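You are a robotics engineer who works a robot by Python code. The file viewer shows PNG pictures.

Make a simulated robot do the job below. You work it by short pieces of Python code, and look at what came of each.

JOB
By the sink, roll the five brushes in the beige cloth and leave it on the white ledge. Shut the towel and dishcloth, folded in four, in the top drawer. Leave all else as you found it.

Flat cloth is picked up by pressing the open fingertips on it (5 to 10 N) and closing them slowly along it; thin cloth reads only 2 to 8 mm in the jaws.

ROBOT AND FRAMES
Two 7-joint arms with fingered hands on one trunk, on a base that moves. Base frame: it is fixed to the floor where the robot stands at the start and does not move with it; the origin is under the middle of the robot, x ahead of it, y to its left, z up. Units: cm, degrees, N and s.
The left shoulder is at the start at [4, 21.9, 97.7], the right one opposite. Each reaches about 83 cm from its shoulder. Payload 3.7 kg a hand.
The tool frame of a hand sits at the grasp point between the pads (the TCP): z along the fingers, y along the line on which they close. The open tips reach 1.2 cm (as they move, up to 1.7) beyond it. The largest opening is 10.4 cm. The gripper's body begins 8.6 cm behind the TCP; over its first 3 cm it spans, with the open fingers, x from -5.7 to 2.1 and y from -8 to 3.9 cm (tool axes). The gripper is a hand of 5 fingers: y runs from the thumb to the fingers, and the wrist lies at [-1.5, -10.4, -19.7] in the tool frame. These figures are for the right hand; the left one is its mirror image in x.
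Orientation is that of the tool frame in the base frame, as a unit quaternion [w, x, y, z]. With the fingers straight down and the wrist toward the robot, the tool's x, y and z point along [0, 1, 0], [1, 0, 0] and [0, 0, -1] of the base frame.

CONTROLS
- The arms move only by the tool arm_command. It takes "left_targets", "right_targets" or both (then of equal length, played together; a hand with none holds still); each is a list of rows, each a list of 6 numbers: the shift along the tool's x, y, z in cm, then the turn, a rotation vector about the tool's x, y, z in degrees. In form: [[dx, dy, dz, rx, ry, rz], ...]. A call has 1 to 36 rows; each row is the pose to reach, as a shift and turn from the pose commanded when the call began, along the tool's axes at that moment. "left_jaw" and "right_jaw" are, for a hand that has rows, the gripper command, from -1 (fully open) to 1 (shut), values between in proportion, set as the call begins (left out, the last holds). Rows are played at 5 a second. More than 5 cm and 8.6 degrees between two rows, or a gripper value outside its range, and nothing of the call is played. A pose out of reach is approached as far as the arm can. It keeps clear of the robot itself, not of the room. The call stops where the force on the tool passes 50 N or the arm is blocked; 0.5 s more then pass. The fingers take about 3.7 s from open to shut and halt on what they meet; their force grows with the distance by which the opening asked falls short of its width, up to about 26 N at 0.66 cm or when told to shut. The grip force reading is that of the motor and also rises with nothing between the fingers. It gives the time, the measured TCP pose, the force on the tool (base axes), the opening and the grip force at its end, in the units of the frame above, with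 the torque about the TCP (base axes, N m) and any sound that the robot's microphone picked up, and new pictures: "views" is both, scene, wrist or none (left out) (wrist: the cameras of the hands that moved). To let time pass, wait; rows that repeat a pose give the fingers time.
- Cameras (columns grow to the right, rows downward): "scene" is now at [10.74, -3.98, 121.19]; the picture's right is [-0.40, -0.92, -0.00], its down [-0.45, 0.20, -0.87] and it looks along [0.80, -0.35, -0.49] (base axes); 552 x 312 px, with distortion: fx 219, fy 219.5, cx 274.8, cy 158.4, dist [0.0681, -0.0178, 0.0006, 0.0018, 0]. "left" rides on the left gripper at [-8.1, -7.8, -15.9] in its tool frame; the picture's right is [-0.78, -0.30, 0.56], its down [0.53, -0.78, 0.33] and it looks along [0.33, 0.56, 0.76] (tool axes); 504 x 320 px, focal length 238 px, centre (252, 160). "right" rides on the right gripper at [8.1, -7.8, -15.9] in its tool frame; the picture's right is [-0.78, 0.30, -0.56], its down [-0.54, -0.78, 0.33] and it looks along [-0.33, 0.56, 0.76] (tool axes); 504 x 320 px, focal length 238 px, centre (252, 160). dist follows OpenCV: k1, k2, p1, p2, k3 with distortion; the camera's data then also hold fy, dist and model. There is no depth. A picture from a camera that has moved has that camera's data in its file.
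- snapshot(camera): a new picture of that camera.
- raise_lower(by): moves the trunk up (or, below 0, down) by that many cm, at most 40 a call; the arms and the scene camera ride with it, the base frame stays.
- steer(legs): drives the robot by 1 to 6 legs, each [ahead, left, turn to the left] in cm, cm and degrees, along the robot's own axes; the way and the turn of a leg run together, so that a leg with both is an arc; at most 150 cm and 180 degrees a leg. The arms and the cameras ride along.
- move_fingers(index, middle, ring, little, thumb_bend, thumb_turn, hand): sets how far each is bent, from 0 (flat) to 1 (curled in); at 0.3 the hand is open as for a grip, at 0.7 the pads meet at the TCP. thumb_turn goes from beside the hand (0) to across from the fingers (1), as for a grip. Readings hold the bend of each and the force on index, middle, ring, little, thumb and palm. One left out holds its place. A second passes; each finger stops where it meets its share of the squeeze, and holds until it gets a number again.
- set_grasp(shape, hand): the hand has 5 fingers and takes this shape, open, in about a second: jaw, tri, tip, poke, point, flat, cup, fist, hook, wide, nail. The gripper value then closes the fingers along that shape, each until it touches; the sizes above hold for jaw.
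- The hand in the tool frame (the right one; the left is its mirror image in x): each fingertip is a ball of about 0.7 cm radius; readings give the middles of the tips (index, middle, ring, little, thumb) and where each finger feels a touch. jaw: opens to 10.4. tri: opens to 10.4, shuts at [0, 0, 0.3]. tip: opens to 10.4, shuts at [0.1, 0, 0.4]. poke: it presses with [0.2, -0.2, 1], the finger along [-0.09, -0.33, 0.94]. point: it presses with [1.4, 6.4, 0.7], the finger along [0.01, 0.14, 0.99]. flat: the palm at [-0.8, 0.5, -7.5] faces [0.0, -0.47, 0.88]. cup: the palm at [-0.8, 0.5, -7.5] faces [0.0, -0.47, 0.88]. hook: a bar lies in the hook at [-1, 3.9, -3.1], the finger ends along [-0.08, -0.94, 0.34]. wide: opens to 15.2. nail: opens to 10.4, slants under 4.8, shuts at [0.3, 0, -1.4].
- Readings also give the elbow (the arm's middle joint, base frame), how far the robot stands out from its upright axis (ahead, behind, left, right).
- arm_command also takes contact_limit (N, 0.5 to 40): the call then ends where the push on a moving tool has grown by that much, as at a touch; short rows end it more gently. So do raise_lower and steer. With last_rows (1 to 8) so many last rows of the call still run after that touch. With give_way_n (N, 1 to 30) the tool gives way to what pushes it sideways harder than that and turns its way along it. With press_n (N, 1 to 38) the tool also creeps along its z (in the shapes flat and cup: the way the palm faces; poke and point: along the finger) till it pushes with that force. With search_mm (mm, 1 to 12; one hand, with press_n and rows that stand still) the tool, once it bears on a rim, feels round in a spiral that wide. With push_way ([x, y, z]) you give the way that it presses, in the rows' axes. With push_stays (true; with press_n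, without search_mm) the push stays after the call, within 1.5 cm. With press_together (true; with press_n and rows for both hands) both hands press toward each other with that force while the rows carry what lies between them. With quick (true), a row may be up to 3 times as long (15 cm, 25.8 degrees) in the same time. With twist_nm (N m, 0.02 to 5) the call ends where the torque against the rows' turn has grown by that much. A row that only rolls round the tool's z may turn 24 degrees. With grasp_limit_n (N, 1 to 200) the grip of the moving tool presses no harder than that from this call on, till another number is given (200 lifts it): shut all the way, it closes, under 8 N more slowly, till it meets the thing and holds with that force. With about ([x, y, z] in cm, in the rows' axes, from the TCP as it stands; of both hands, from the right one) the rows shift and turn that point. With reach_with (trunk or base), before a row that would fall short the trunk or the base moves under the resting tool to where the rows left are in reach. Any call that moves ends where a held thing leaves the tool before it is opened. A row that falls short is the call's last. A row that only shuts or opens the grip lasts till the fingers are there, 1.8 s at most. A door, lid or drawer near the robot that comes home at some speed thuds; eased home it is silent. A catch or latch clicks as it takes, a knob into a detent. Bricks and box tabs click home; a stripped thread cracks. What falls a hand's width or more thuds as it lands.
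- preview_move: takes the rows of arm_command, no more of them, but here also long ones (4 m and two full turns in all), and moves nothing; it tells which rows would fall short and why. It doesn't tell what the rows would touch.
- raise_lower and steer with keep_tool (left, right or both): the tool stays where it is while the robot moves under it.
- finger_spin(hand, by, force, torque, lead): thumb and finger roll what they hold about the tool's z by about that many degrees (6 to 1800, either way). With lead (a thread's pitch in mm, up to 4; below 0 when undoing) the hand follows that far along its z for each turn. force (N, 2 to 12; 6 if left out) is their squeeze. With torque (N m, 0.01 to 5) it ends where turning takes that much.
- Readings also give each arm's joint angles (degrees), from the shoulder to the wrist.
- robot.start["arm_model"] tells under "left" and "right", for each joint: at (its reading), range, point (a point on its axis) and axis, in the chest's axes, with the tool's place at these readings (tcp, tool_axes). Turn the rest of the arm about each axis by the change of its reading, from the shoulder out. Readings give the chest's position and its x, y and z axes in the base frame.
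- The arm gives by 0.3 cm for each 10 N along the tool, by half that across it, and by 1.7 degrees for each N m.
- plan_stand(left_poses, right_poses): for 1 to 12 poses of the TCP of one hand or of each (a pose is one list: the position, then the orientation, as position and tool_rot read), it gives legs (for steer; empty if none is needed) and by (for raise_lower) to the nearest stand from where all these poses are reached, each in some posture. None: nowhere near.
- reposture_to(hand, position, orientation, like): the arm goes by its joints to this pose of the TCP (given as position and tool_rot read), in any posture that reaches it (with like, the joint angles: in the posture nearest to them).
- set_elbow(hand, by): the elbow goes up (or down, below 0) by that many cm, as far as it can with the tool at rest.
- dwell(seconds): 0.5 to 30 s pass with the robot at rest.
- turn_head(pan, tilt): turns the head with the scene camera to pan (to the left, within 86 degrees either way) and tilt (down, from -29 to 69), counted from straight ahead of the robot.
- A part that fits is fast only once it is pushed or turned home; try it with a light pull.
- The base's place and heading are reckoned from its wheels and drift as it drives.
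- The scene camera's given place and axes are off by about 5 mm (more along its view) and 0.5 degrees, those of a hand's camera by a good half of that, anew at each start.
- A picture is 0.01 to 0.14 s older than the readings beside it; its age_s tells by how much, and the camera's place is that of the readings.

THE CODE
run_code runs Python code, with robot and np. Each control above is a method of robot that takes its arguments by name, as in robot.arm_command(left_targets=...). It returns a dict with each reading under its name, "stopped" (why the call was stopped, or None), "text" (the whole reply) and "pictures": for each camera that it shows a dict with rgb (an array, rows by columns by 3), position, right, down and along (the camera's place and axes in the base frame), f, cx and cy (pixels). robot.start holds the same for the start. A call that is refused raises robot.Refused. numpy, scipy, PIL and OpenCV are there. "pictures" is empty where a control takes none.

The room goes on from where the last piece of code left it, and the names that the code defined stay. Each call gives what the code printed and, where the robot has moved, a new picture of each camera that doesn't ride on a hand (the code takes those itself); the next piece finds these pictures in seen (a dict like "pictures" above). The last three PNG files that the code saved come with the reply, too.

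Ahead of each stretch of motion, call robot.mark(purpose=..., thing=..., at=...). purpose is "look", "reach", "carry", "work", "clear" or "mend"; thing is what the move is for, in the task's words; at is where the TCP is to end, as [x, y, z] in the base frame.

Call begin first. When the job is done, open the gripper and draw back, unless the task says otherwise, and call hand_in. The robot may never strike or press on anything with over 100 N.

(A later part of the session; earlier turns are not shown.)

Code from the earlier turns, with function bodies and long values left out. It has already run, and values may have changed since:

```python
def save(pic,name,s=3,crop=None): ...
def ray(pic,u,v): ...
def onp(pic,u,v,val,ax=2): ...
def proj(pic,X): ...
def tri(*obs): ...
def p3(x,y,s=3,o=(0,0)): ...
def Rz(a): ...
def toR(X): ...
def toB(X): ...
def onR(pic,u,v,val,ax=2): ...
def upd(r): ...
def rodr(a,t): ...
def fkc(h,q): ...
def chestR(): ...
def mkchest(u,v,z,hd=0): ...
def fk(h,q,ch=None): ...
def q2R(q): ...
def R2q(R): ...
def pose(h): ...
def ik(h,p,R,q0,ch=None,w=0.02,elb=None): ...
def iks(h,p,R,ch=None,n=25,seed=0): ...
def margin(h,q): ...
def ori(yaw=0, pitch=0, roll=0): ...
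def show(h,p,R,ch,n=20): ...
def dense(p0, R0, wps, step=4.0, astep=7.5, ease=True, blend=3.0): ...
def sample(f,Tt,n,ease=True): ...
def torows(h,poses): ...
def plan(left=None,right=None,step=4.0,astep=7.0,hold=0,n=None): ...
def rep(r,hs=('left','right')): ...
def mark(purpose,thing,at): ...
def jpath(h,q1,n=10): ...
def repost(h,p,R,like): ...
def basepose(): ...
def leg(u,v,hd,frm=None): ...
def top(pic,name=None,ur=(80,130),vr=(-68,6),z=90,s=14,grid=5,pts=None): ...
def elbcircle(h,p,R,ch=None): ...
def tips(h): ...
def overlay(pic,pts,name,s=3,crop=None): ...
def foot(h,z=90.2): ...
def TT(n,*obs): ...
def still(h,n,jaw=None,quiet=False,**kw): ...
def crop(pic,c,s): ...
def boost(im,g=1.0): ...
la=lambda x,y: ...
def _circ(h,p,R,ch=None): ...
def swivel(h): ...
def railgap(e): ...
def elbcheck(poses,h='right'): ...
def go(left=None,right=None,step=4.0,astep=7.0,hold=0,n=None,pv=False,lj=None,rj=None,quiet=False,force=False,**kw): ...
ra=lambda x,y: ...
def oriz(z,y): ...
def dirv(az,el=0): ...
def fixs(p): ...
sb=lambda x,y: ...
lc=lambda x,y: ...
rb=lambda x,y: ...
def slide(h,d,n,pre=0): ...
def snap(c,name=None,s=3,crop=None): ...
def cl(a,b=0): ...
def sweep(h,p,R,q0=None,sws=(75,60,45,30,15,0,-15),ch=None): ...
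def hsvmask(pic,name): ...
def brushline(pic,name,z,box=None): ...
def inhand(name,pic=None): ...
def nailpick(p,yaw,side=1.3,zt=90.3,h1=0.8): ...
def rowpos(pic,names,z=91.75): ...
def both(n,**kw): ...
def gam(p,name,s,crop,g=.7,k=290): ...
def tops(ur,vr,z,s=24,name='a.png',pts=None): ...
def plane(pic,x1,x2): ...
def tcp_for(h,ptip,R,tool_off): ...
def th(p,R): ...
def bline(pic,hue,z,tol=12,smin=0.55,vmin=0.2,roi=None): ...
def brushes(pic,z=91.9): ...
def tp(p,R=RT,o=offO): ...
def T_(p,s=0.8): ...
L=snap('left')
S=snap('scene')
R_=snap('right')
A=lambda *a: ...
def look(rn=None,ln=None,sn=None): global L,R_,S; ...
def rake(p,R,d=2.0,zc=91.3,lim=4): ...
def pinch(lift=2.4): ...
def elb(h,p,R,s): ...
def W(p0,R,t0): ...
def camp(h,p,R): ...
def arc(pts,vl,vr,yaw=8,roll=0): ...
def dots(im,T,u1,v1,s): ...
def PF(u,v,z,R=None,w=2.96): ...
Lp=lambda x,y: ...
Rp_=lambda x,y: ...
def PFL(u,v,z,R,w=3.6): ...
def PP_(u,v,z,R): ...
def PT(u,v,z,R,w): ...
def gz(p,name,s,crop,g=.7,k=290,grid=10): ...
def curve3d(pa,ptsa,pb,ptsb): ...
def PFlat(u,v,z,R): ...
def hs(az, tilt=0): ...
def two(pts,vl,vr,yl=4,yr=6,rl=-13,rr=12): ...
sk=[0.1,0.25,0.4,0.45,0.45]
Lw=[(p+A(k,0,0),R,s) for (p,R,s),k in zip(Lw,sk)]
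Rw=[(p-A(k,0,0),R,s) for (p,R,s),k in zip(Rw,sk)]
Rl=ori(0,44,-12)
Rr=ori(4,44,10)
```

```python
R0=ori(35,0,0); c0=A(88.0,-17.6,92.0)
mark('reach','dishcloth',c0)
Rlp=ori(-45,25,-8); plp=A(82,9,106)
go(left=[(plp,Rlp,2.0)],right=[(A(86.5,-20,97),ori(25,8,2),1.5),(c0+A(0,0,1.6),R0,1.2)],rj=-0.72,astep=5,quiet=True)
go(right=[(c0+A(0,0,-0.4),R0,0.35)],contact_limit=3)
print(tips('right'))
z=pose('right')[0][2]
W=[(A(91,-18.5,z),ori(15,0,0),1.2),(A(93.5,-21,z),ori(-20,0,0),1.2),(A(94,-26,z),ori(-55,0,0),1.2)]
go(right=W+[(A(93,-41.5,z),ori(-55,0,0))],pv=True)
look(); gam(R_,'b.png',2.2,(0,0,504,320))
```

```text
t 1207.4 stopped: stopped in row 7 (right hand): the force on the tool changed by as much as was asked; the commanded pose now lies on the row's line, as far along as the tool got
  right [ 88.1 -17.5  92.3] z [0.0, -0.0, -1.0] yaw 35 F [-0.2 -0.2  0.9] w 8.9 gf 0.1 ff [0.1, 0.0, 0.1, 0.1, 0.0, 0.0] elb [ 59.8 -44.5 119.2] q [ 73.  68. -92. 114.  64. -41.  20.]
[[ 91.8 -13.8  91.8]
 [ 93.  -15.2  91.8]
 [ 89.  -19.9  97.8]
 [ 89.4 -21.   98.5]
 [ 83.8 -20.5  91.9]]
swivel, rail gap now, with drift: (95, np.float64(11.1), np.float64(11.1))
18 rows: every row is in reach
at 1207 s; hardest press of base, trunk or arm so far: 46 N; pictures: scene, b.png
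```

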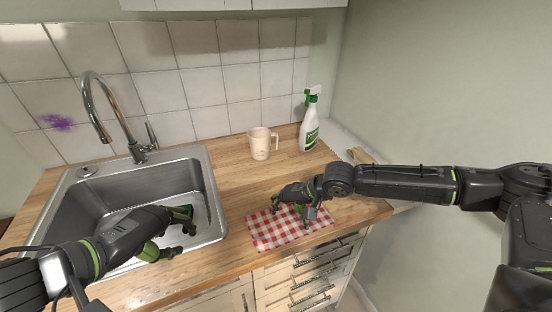

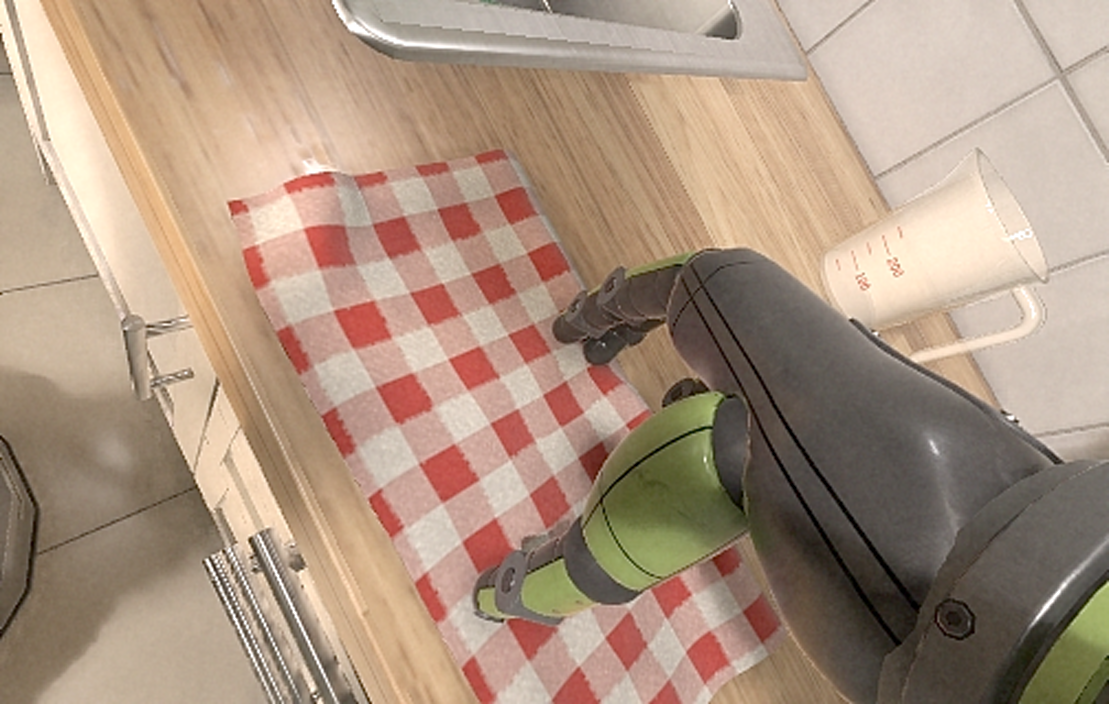

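```python
mark('work','dishcloth',A(93,-41.5,z))
W=[(A(91,-18.5,z),ori(15,0.7,0),1.2),(A(93.5,-21,z),ori(-20,0.7,0),1.2),(A(94,-26,z),ori(-55,0.7,0),1.2)]
go(right=W,press_n=5,astep=5)
print(tips('right'))
look(); gam(R_,'b.png',2.2,(0,0,504,320)); tops((78,110),(-46,-8),91.3,s=14,name='c.png')
```

```text
t 1211.9 stopped: None
  right [ 93.9 -25.9  92.2] z [0.01, -0.0, -1.0] yaw -55 F [-0.4  1.4  4.1] w 7.5 gf 0.1 ff [0.0, 0.1, 0.0, 0.0, 0.0, 0.0] elb [ 66.2 -39.3 114.5] q [ 65.  51. -78. 102.  37. -96. 105.]
[[ 97.1 -29.1  91.8]
 [ 95.7 -30.   91.9]
 [ 91.4 -26.8  97.9]
 [ 90.5 -27.3  98.3]
 [ 91.2 -22.   91.8]]
at 1212 s; hardest press of base, trunk or arm so far: 46 N; pictures: scene, b.png, c.png
```

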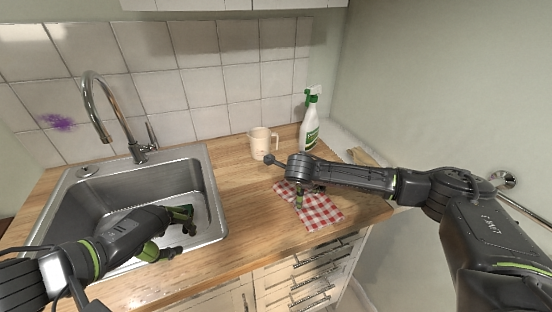

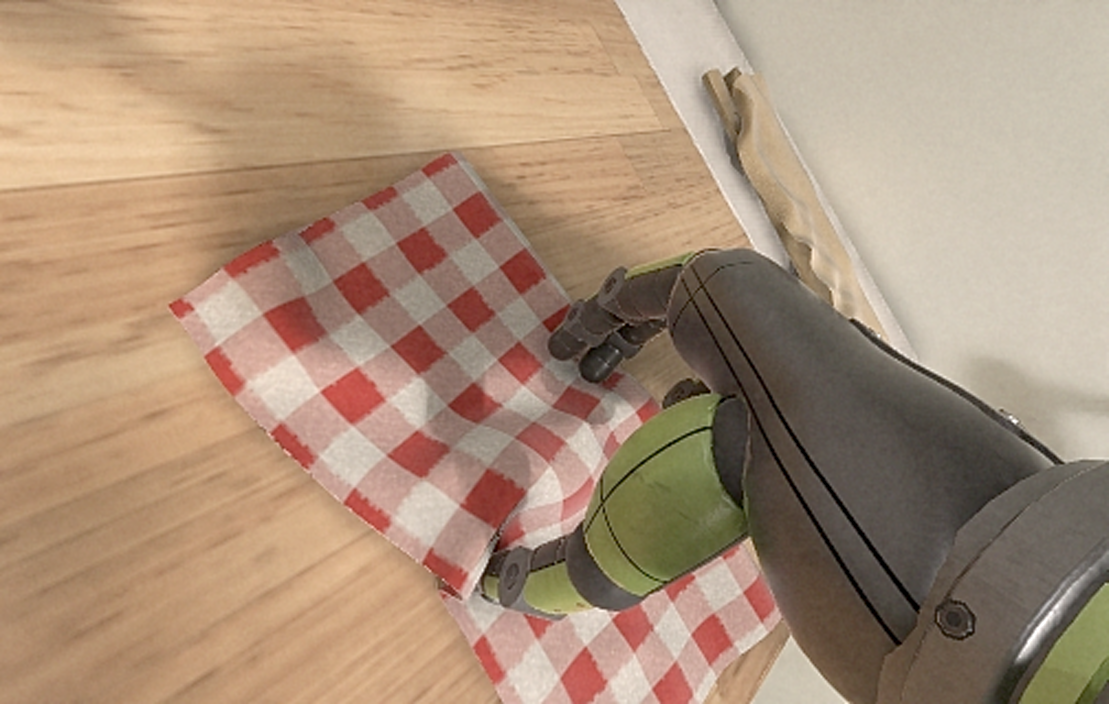

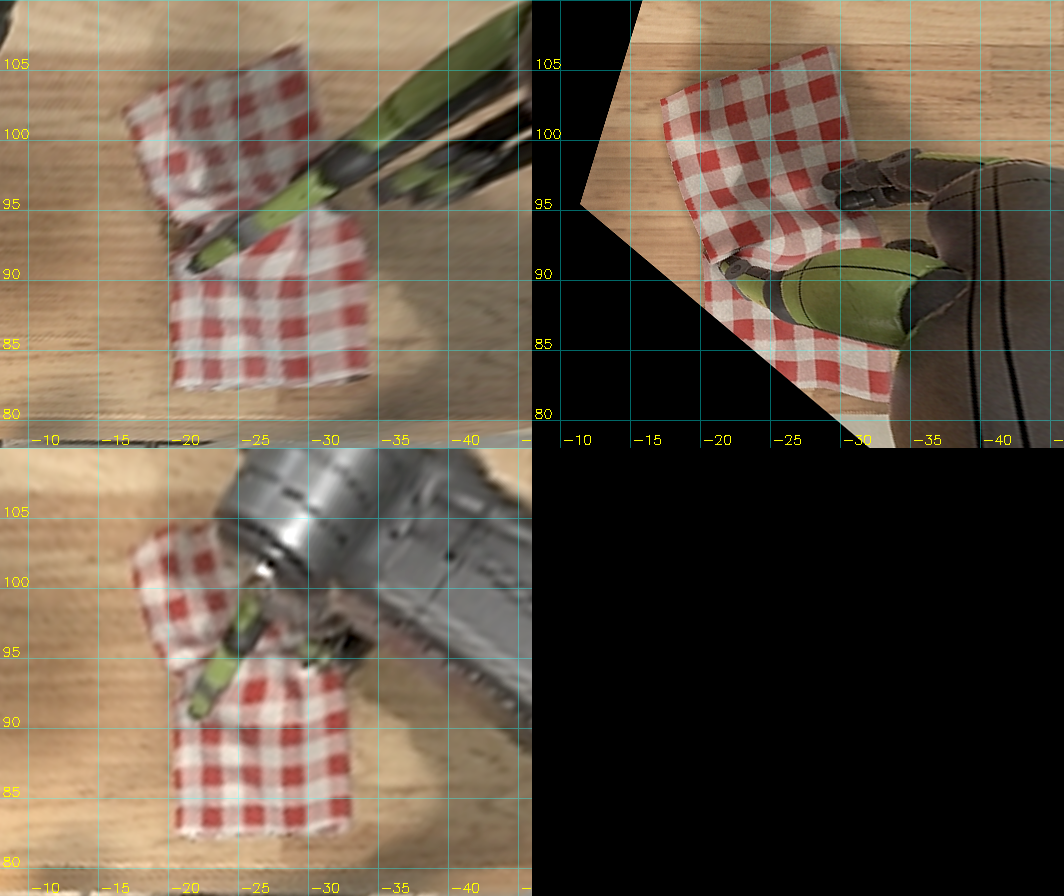

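```python
Re=ori(0,46,0)
mark('reach','dishcloth end',PF(84.8,-26.5,92.2,Re,7))
p,R=pose('right')
W=[(p+A(0,0,3),R,1.2),(A(87,-26.5,98),ori(-25,20,0),1.8),(PF(84.6,-26.5,96,Re,7),Re,1.5),(PF(84.7,-26.5,93.0,Re,7),Re,1.0)]
go(right=W,pv=True)
go(right=W,rj=-0.35,astep=6,hold=1)
print(tips('right'))
look(); gam(R_,'b.png',2.2,(0,0,504,320)); tops((76,110),(-42,-10),91.3,s=15,name='c.png')
```

```text
swivel, rail gap now, with drift: (83, np.float64(6.9), np.float64(6.9))
17 rows: every row is in reach
t 1212.8 stopped: stopped in row 4 (right hand): the held thing left the tool; the commanded pose is now the measured one
  right [ 93.5 -26.   95. ] z [0.01, -0.02, -1.0] yaw -54 F [0.2 0.1 0.2] w 6.76 gf 0.1 ff [0.1, 0.1, 0.0, 0.0, 0.0, 0.0] elb [ 66.  -39.8 115.5] q [ 67.  52. -76. 105.  38. -99. 103.]
[[ 96.7 -28.9  94.7]
 [ 95.3 -30.   94.8]
 [ 91.  -26.8 100.6]
 [ 89.9 -27.3 101.3]
 [ 91.  -22.6  94.6]]
at 1213 s; hardest press of base, trunk or arm so far: 46 N; pictures: scene, b.png, c.png
```

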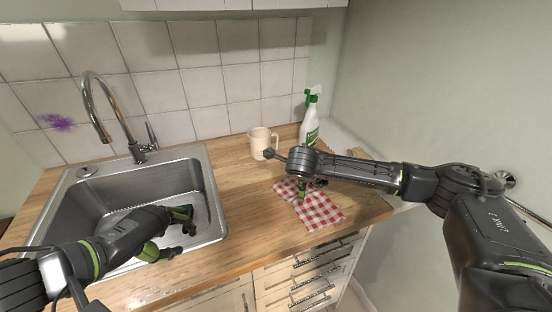

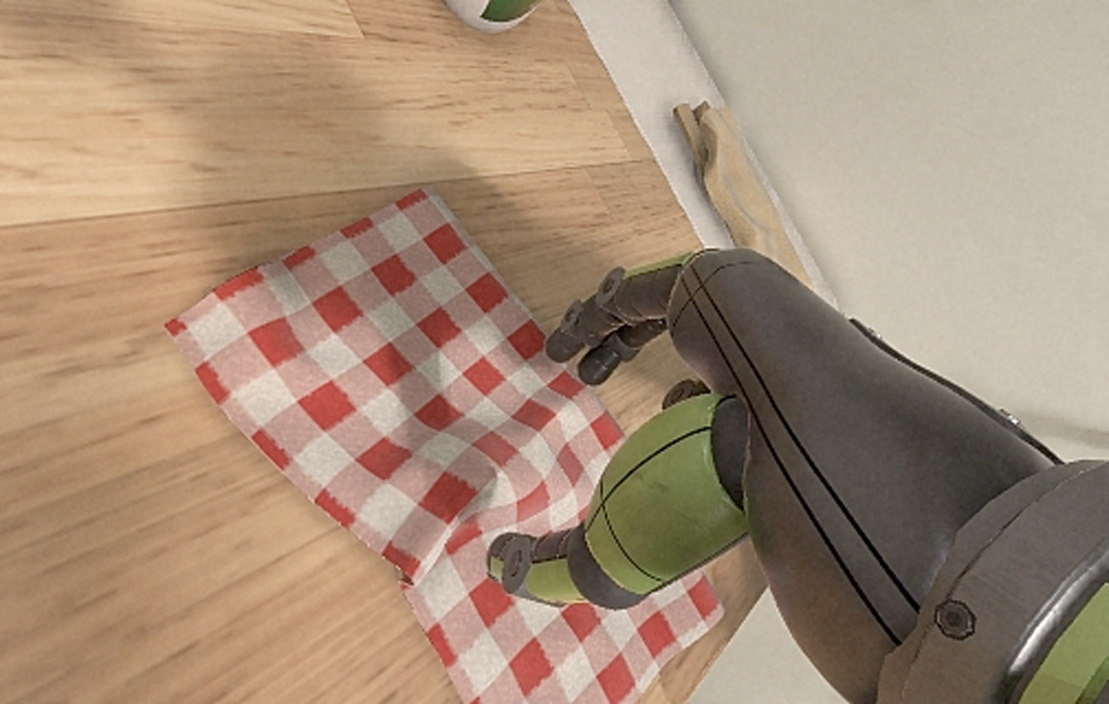

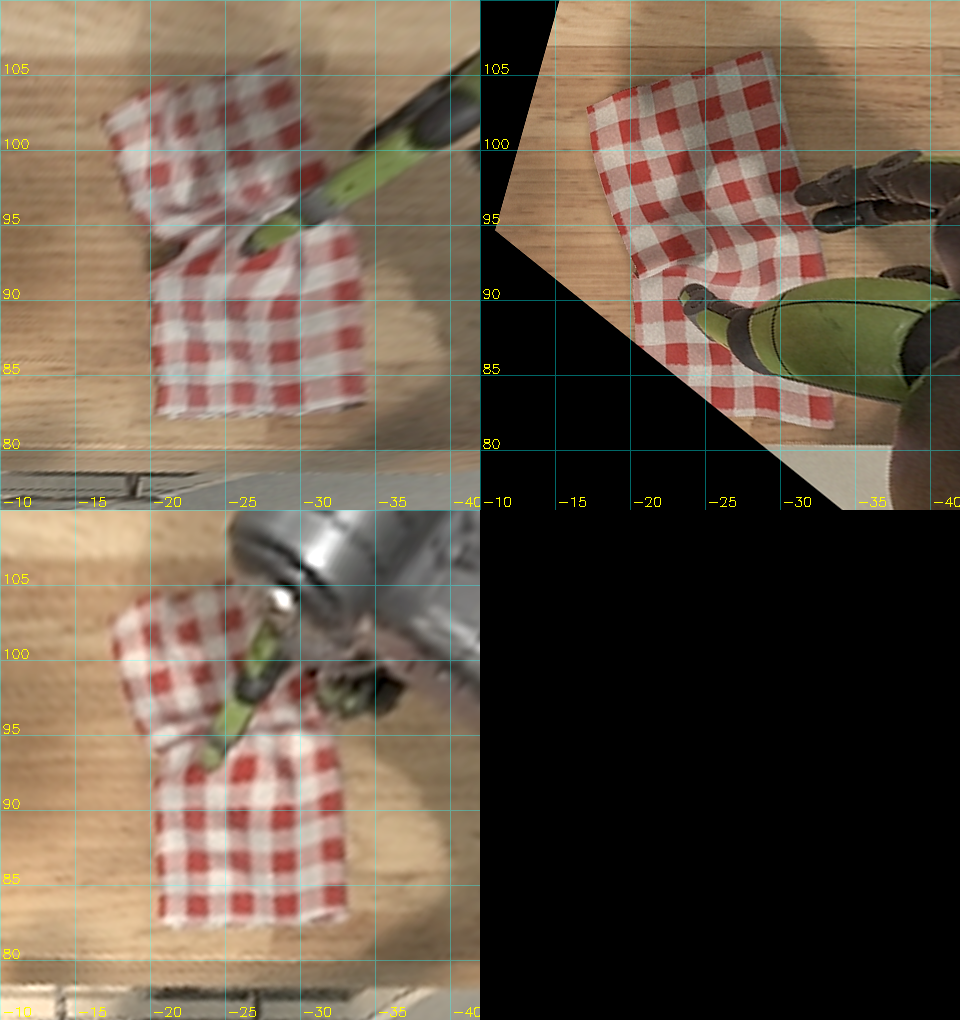

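```python
W=[(A(87,-26.5,98),ori(-25,20,0),1.8),(PF(84.6,-26.5,96,Re,6.9),Re,1.5),(PF(84.7,-26.5,92.9,Re,6.9),Re,1.0)]
go(right=W,astep=6,quiet=True)
go(right=[(PF(84.7,-26.5,91.4,Re,6.9),Re,0.25)],contact_limit=3)
print(tips('right'))
p,R=pose('right')
mark('work','dishcloth end',p+A(-3.6,0,0))
go(right=[(p+A(-0.3,0,-0.12),Re,0.3),(p+A(-3.6,0,-0.12),Re,0.5)],hold=1)
print(tips('right'))
look(); gam(R_,'b.png',2.2,(0,0,504,320)); tops((74,108),(-42,-10),91.3,s=15,name='c.png')
```

```text
t 1217.7 stopped: stopped in row 16 (right hand): the force on the tool passed its limit at 49 N (the readings are from after the stop); the commanded pose is now the measured one
  right [ 81.4 -26.4  94. ] z [0.74, 0.01, -0.67] yaw 0 F [ 4.5 -4.6 20.3] w 7.16 gf 0.0 ff [0.0, 0.0, 0.0, 0.0, 18.5, 0.0] elb [ 49.2 -47.4 118.9] q [ 36.  84. -97. 129. -64. -67. 130.]
t 1218.4 stopped: stopped in row 1 (right hand): the force on the tool changed by as much as was asked; the commanded pose now lies on the row's line, as far along as the tool got
  right [ 81.3 -26.3  94. ] z [0.74, 0.01, -0.67] yaw 0 F [-0.4  0.4  1.6] w 7.2 gf 0.1 ff [0.1, 0.0, 0.1, 0.0, 0.0, 0.1] elb [ 49.1 -47.4 119.1] q [ 36.  84. -97. 130. -64. -67. 130.]
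[[ 84.4 -25.4  96.9]
 [ 84.4 -27.2  97. ]
 [ 76.7 -28.8  97.2]
 [ 76.2 -30.   97.6]
 [ 78.4 -26.2  90.5]]
t 1220.6 stopped: None
  right [ 77.6 -26.3  93.9] z [0.72, -0.0, -0.7] yaw 0 F [-0.5  0.   2.1] w 7.16 gf 0.0 ff [0.0, 0.1, 0.0, 0.1, 0.0, 0.1] elb [ 47.9 -47.6 120.2] q [  32.   87. -100.  134.  -67.  -71.  129.]
[[ 80.8 -25.4  96.7]
 [ 80.7 -27.2  96.8]
 [ 73.1 -28.7  97.3]
 [ 72.6 -29.9  97.7]
 [ 74.8 -26.3  90.7]]
at 1221 s; hardest force stop 49 N; hardest press of base, trunk or arm so far: 46 N; pictures: scene, b.png, c.png
```

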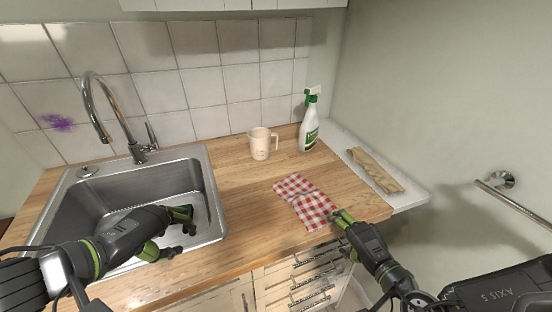

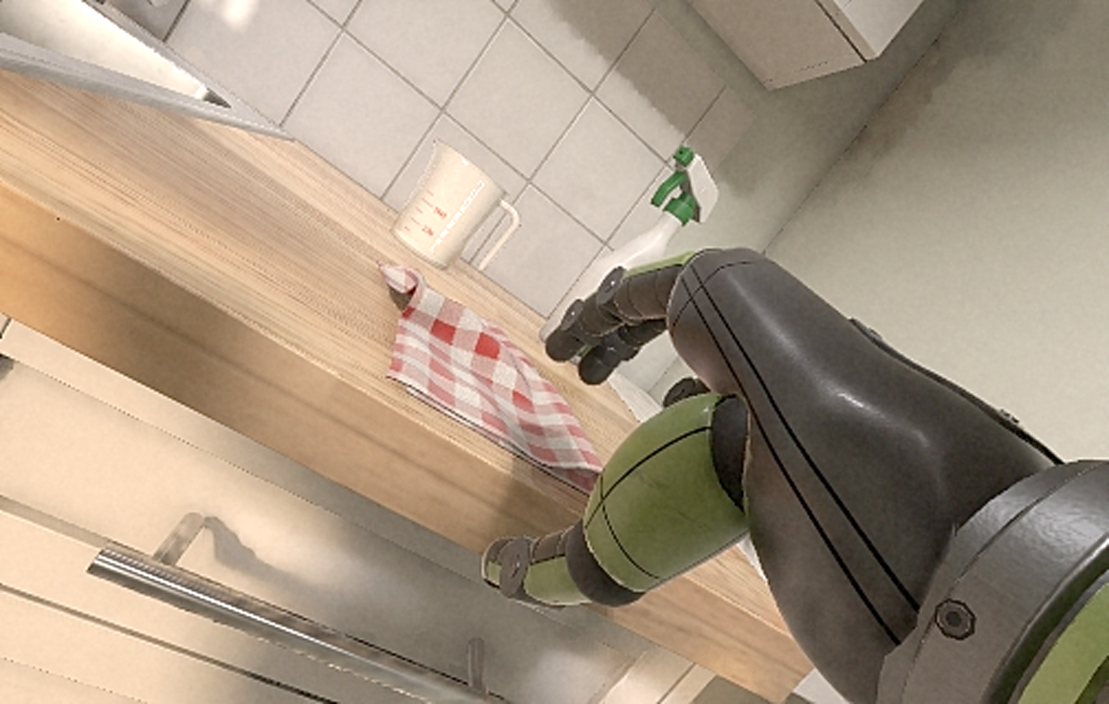

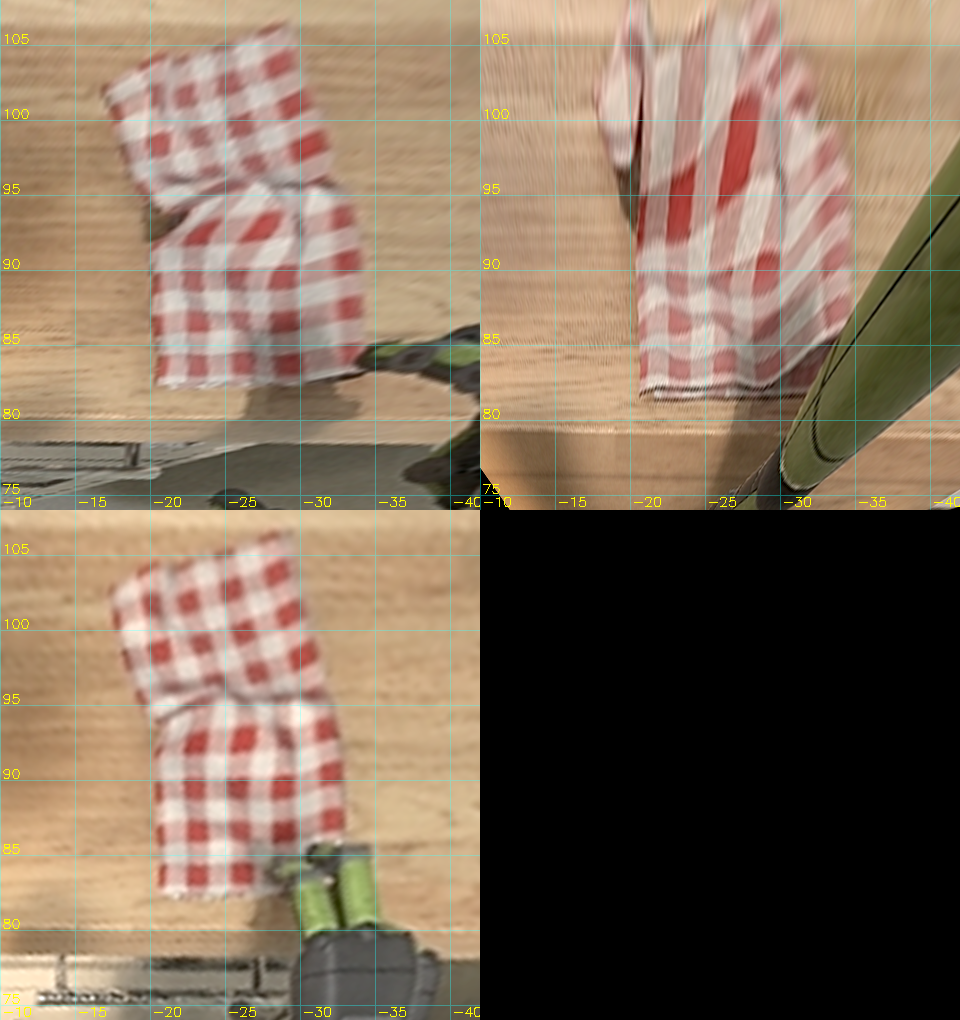

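```python
gz(R_,'a.png',4,(160,140,440,320)); gz(S,'b.png',8,(290,170,420,260),g=.9,k=265); gam(L,'c.png',2.2,(0,0,504,320))
for z_ in (91.0,91.3): print(z_,[onR(R_,x/2.2,y/2.2,z_).round(1).tolist() for x,y in [(0,178),(200,300),(400,421),(810,668)]])
print([onR(R_,x/2.2,y/2.2,87.0).round(1).tolist() for x,y in [(0,312),(300,460),(790,700)]])
print(toR(R_['position']))
```

```text
91.0 [[80.4, -7.7, 91.0], [79.8, -14.0, 91.0], [79.2, -21.7, 91.0], [77.4, -45.0, 91.0]]
91.3 [[79.6, -8.1, 91.3], [79.1, -14.2, 91.3], [78.5, -21.6, 91.3], [76.8, -44.0, 91.3]]
[[80.4, -9.3, 87.0], [80.4, -19.7, 87.0], [80.7, -51.0, 87.0]]
[ 60.6 -18.2  99.1]
at 1221 s; hardest press of base, trunk or arm so far: 46 N; pictures: a.png, b.png, c.png
```

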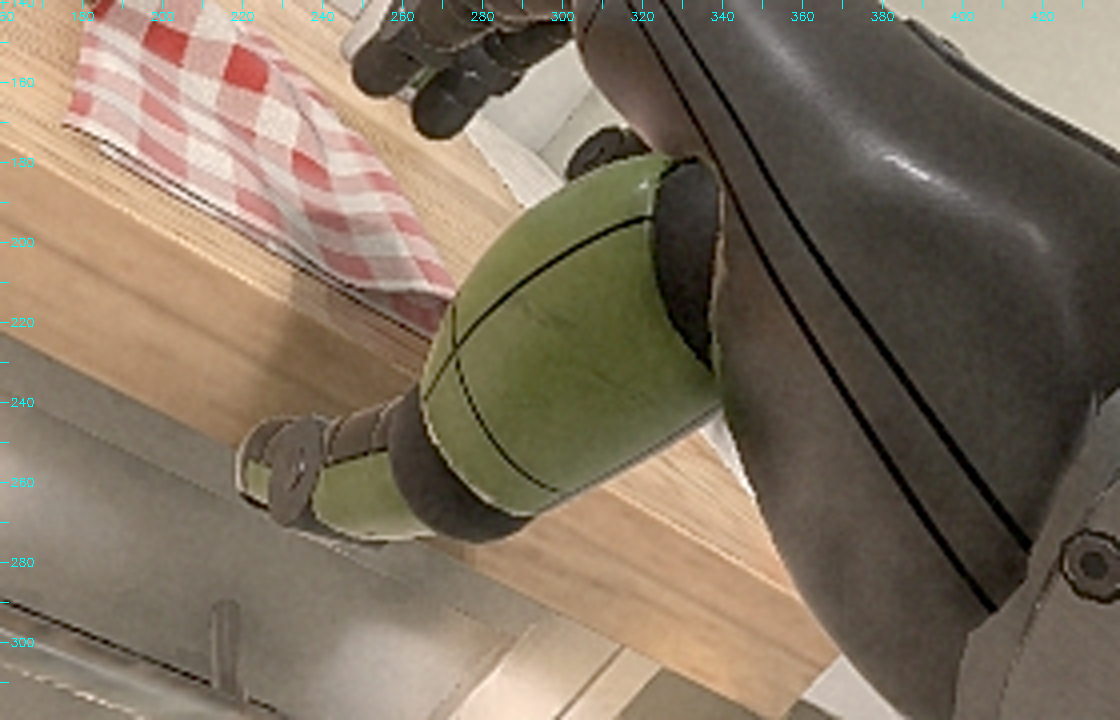

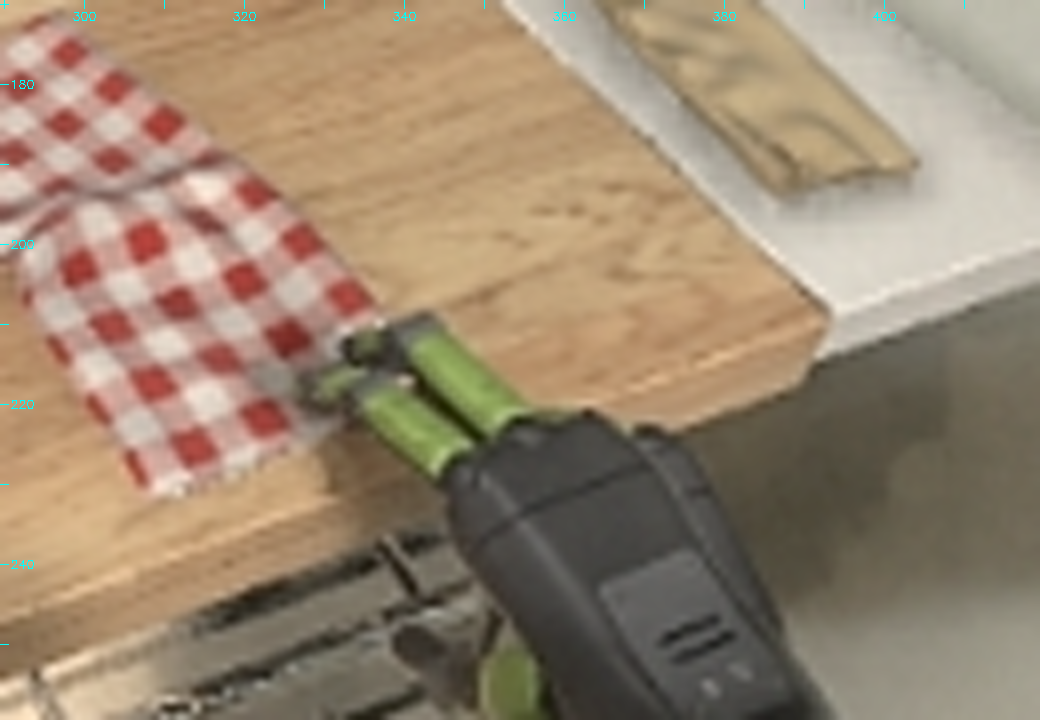

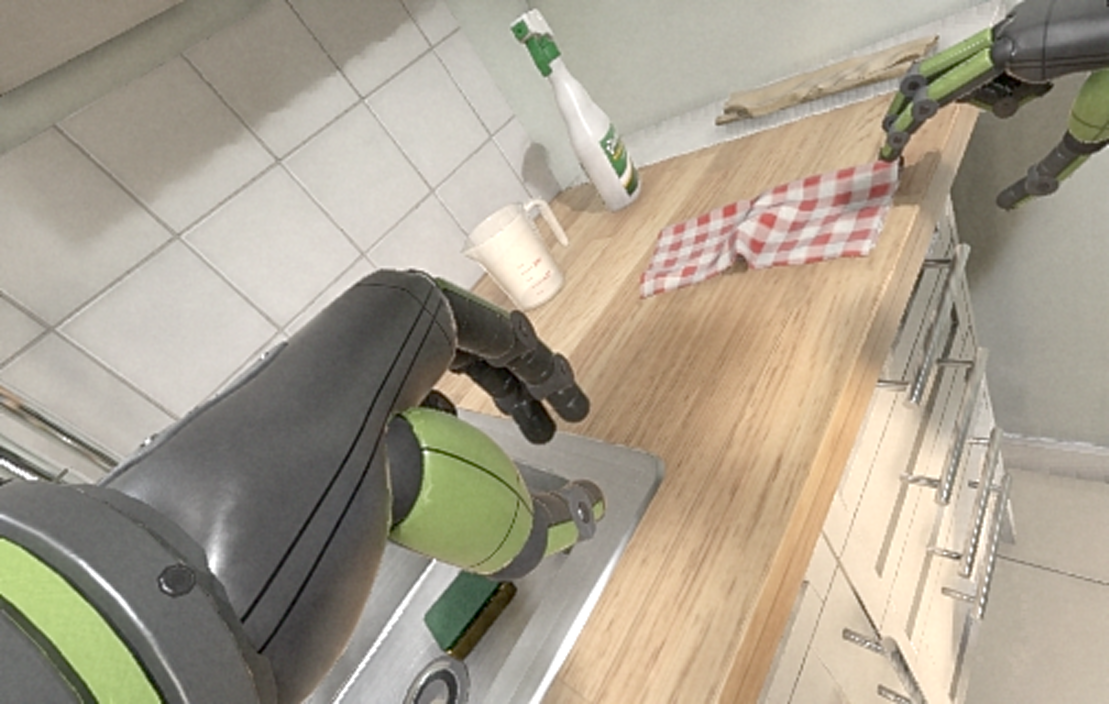

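```python
mark('reach','dishcloth end',PF(84.4,-26.5,91.9,Re,7.1))
go(right=[(PF(81.5,-26.5,93.6,Re,7.1),Re,1.0),(PF(84.4,-26.5,93.0,Re,7.1),Re,0.8),(PF(84.4,-26.5,91.5,Re,7.1),Re,0.25)],contact_limit=3)
print(tips('right'))
look(); gam(R_,'b.png',2.2,(0,0,504,320))
```

```text
t 1225.0 stopped: stopped in row 14 (right hand): the force on the tool changed by as much as was asked; the commanded pose now lies on the row's line, as far along as the tool got
  right [ 81.1 -26.2  89. ] z [0.72, 0.0, -0.7] yaw 0 F [0.3 0.2 4.3] w 7.14 gf 0.0 ff [0.0, 0.0, 0.0, 0.1, 0.0, 0.0] elb [ 50.7 -46.7 115.9] q [ 32.  78. -97. 122. -66. -69. 132.]
[[ 84.4 -25.2  91.9]
 [ 84.4 -27.   91.7]
 [ 76.7 -28.6  92.3]
 [ 76.1 -29.8  92.7]
 [ 78.4 -26.2  85.8]]
at 1225 s; hardest press of base, trunk or arm so far: 46 N; pictures: scene, b.png
```

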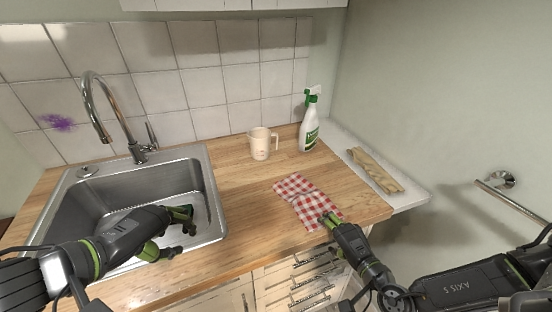

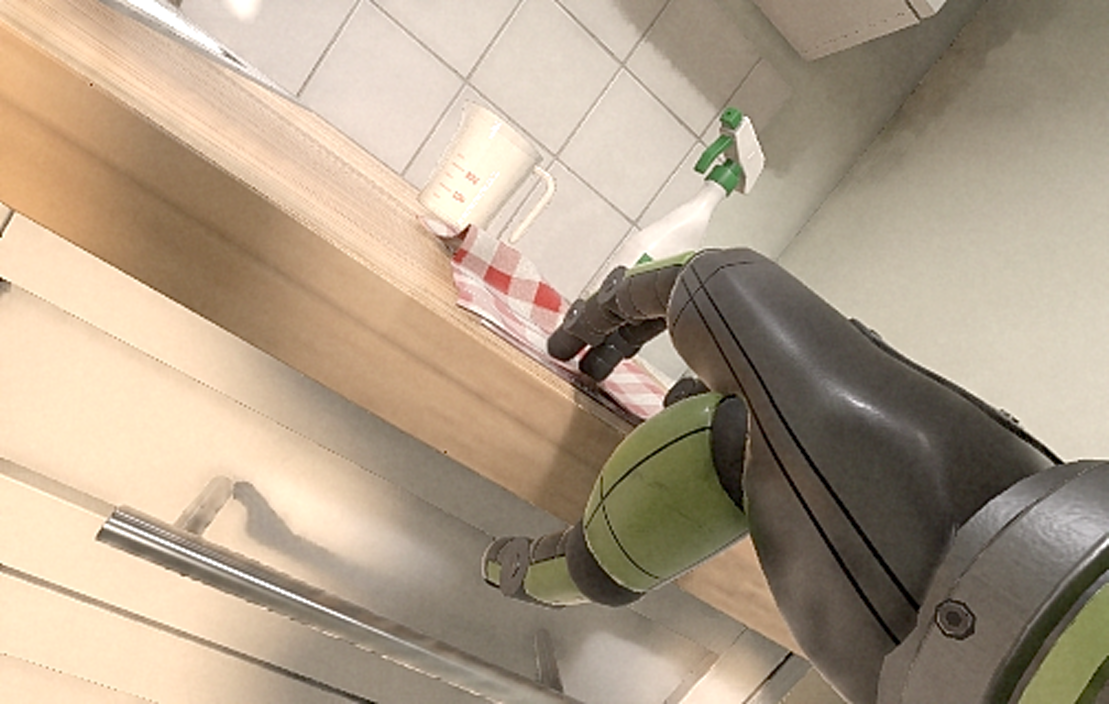

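```python
p,R=pose('right')
mark('work','dishcloth end',p+A(-3.6,0,0))
go(right=[(p+A(-3.6,0,-0.03),Re,0.5)],hold=1)
look(); gam(R_,'a.png',2.2,(0,0,504,320)); top(S,'c.png',(74,108),(-42,-10),91.3,s=22)
```

```text
t 1227.2 stopped: None
  right [ 77.6 -26.2  89. ] z [0.72, 0.0, -0.69] yaw 0 F [0.9 0.1 5.2] w 7.1 gf 0.1 ff [0.1, 0.0, 0.1, 0.0, 0.1, 0.0] elb [ 49.6 -46.9 116.5] q [  28.   80. -100.  125.  -71.  -73.  133.]
at 1227 s; hardest press of base, trunk or arm so far: 46 N; pictures: scene, a.png, c.png
```

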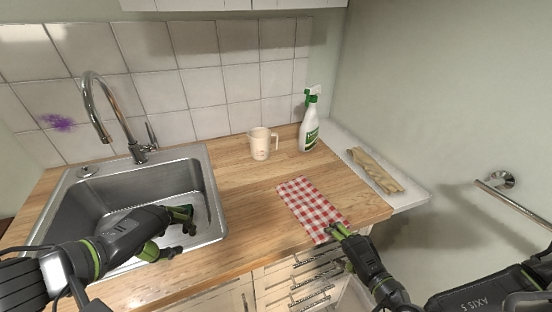

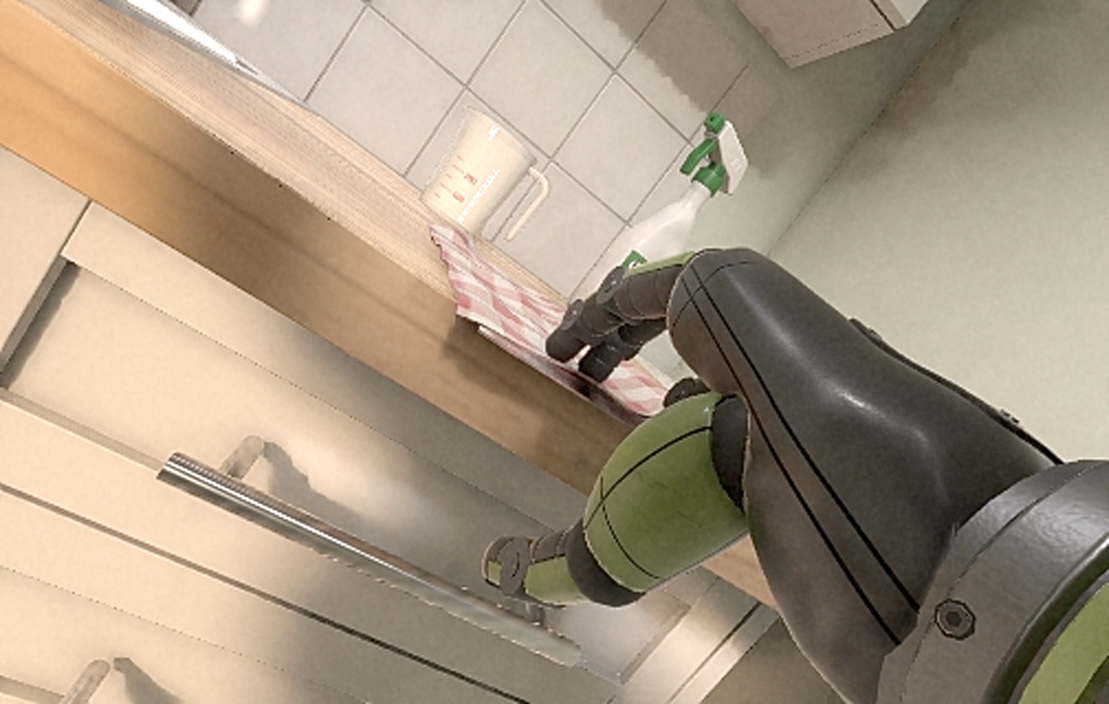

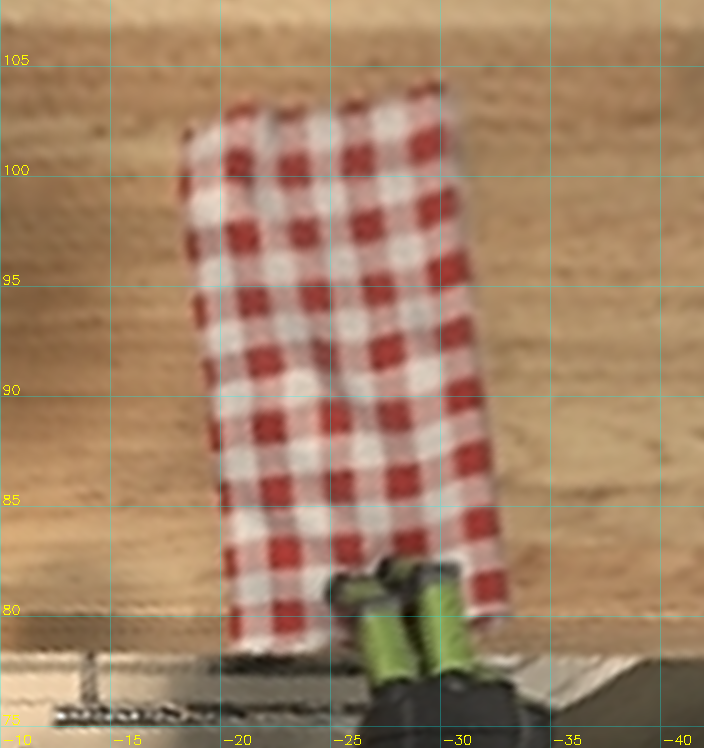

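```python
Re=ori(4,46,0)
p,R=pose('right')
mark('reach','dishcloth end',PT(79.2,-26.7,91,Re,3.6))
go(right=[(p+A(0.3,0,1.7),Re,0.5),(PT(79.15,-26.7,89.0,Re,3.6),Re,0.7),(PT(79.2,-26.7,90.55,Re,3.6),Re,0.5)],rj=0.3,contact_limit=5)
print(tips('right'))
look(); gam(R_,'a.png',2.2,(0,0,504,320))
```

```text
t 1230.3 stopped: None
  right [ 80.8 -26.7  92.5] z [0.71, 0.05, -0.7] yaw 3 F [-0.7 -0.   1.6] w 3.62 gf 0.1 ff [0.0, 0.0, 0.0, 0.1, 0.0, 0.0] elb [ 48.7 -47.5 119.4] q [ 32.  85. -94. 127. -67. -62. 133.]
[[ 82.7 -25.6  94. ]
 [ 82.9 -27.4  94. ]
 [ 76.5 -29.4  95.8]
 [ 76.  -30.7  96.2]
 [ 79.2 -26.8  90.4]]
at 1230 s; hardest press of base, trunk or arm so far: 46 N; pictures: scene, a.png
```

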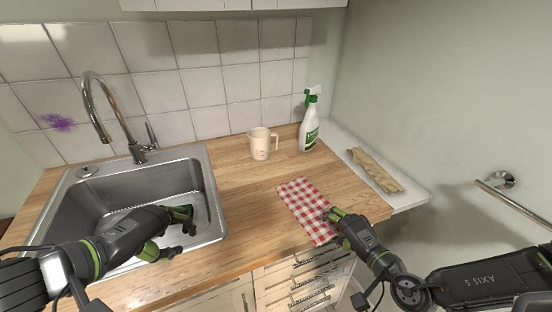

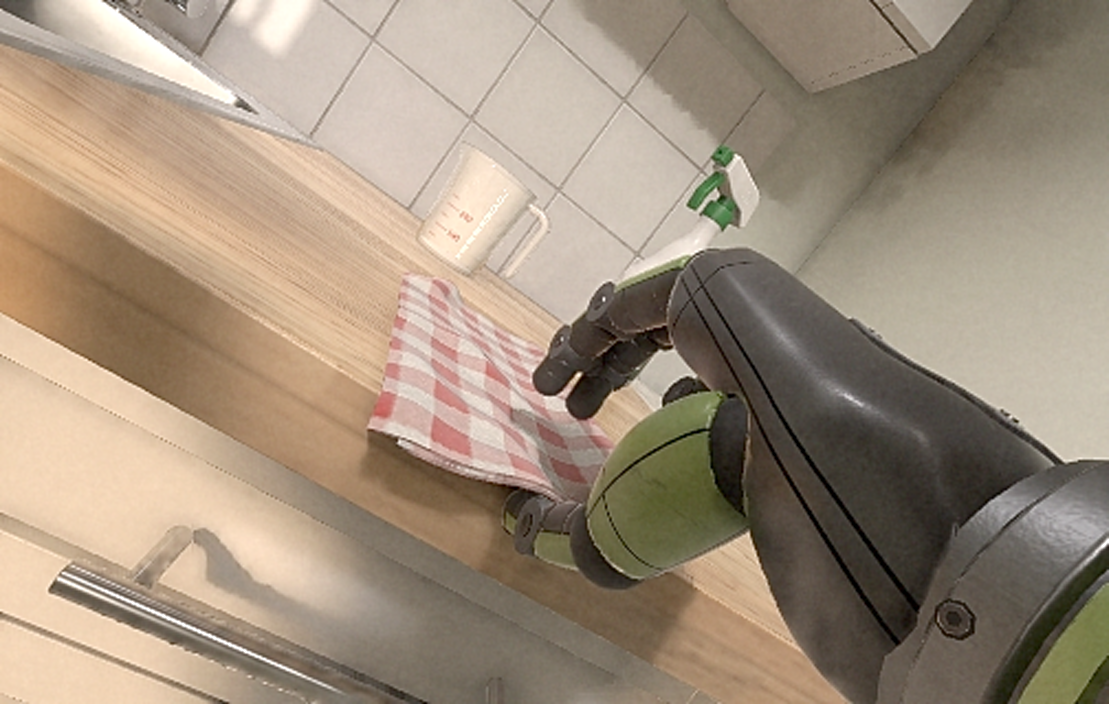

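```python
p,R=pose('right')
go(right=[(p+A(0,0,0.7),Re,0.35)],quiet=True)
still('right',7,1.0,grasp_limit_n=11)
look(); gam(R_,'a.png',2.2,(0,0,504,320))
mark('work','dishcloth',A(92,-25.5,101.5))
W=[(PP_(82.3,-26.5,96,ori(5,40,0)),ori(5,40,0),1.0),(PP_(86,-26.1,99.6,ori(6,28,0)),ori(6,28,0),1.3),(PP_(91.5,-25.5,101.2,ori(6,14,0)),ori(6,14,0),1.3)]
go(right=W,astep=5,hold=1)
look(); gam(R_,'b.png',2.2,(0,0,504,320)); gz(L,'c.png',5,(260,20,480,180))
```

```text
t 1234.2 stopped: None
  right [ 80.8 -26.6  93.1] z [0.72, 0.05, -0.69] yaw 4 F [-0.8  0.1  1.9] w 0.0 gf 11.0 ff [0.0, 0.0, 0.0, 0.1, 0.0, 0.0] elb [ 48.4 -47.5 119.8] q [ 33.  86. -94. 128. -68. -62. 133.]
t 1237.3 stopped: None
  right [ 91.4 -25.4 101.6] z [0.24, 0.02, -0.97] yaw 6 F [-0.   0.1  0.5] w 0.0 gf 11.0 ff [0.0, 0.0, 0.0, 0.1, 0.0, 0.1] elb [ 53.7 -46.7 119.7] q [ 58.  78. -64. 122.  44. -50.  51.]
at 1238 s; hardest press of base, trunk or arm so far: 46 N; pictures: scene, a.png, b.png, c.png
```

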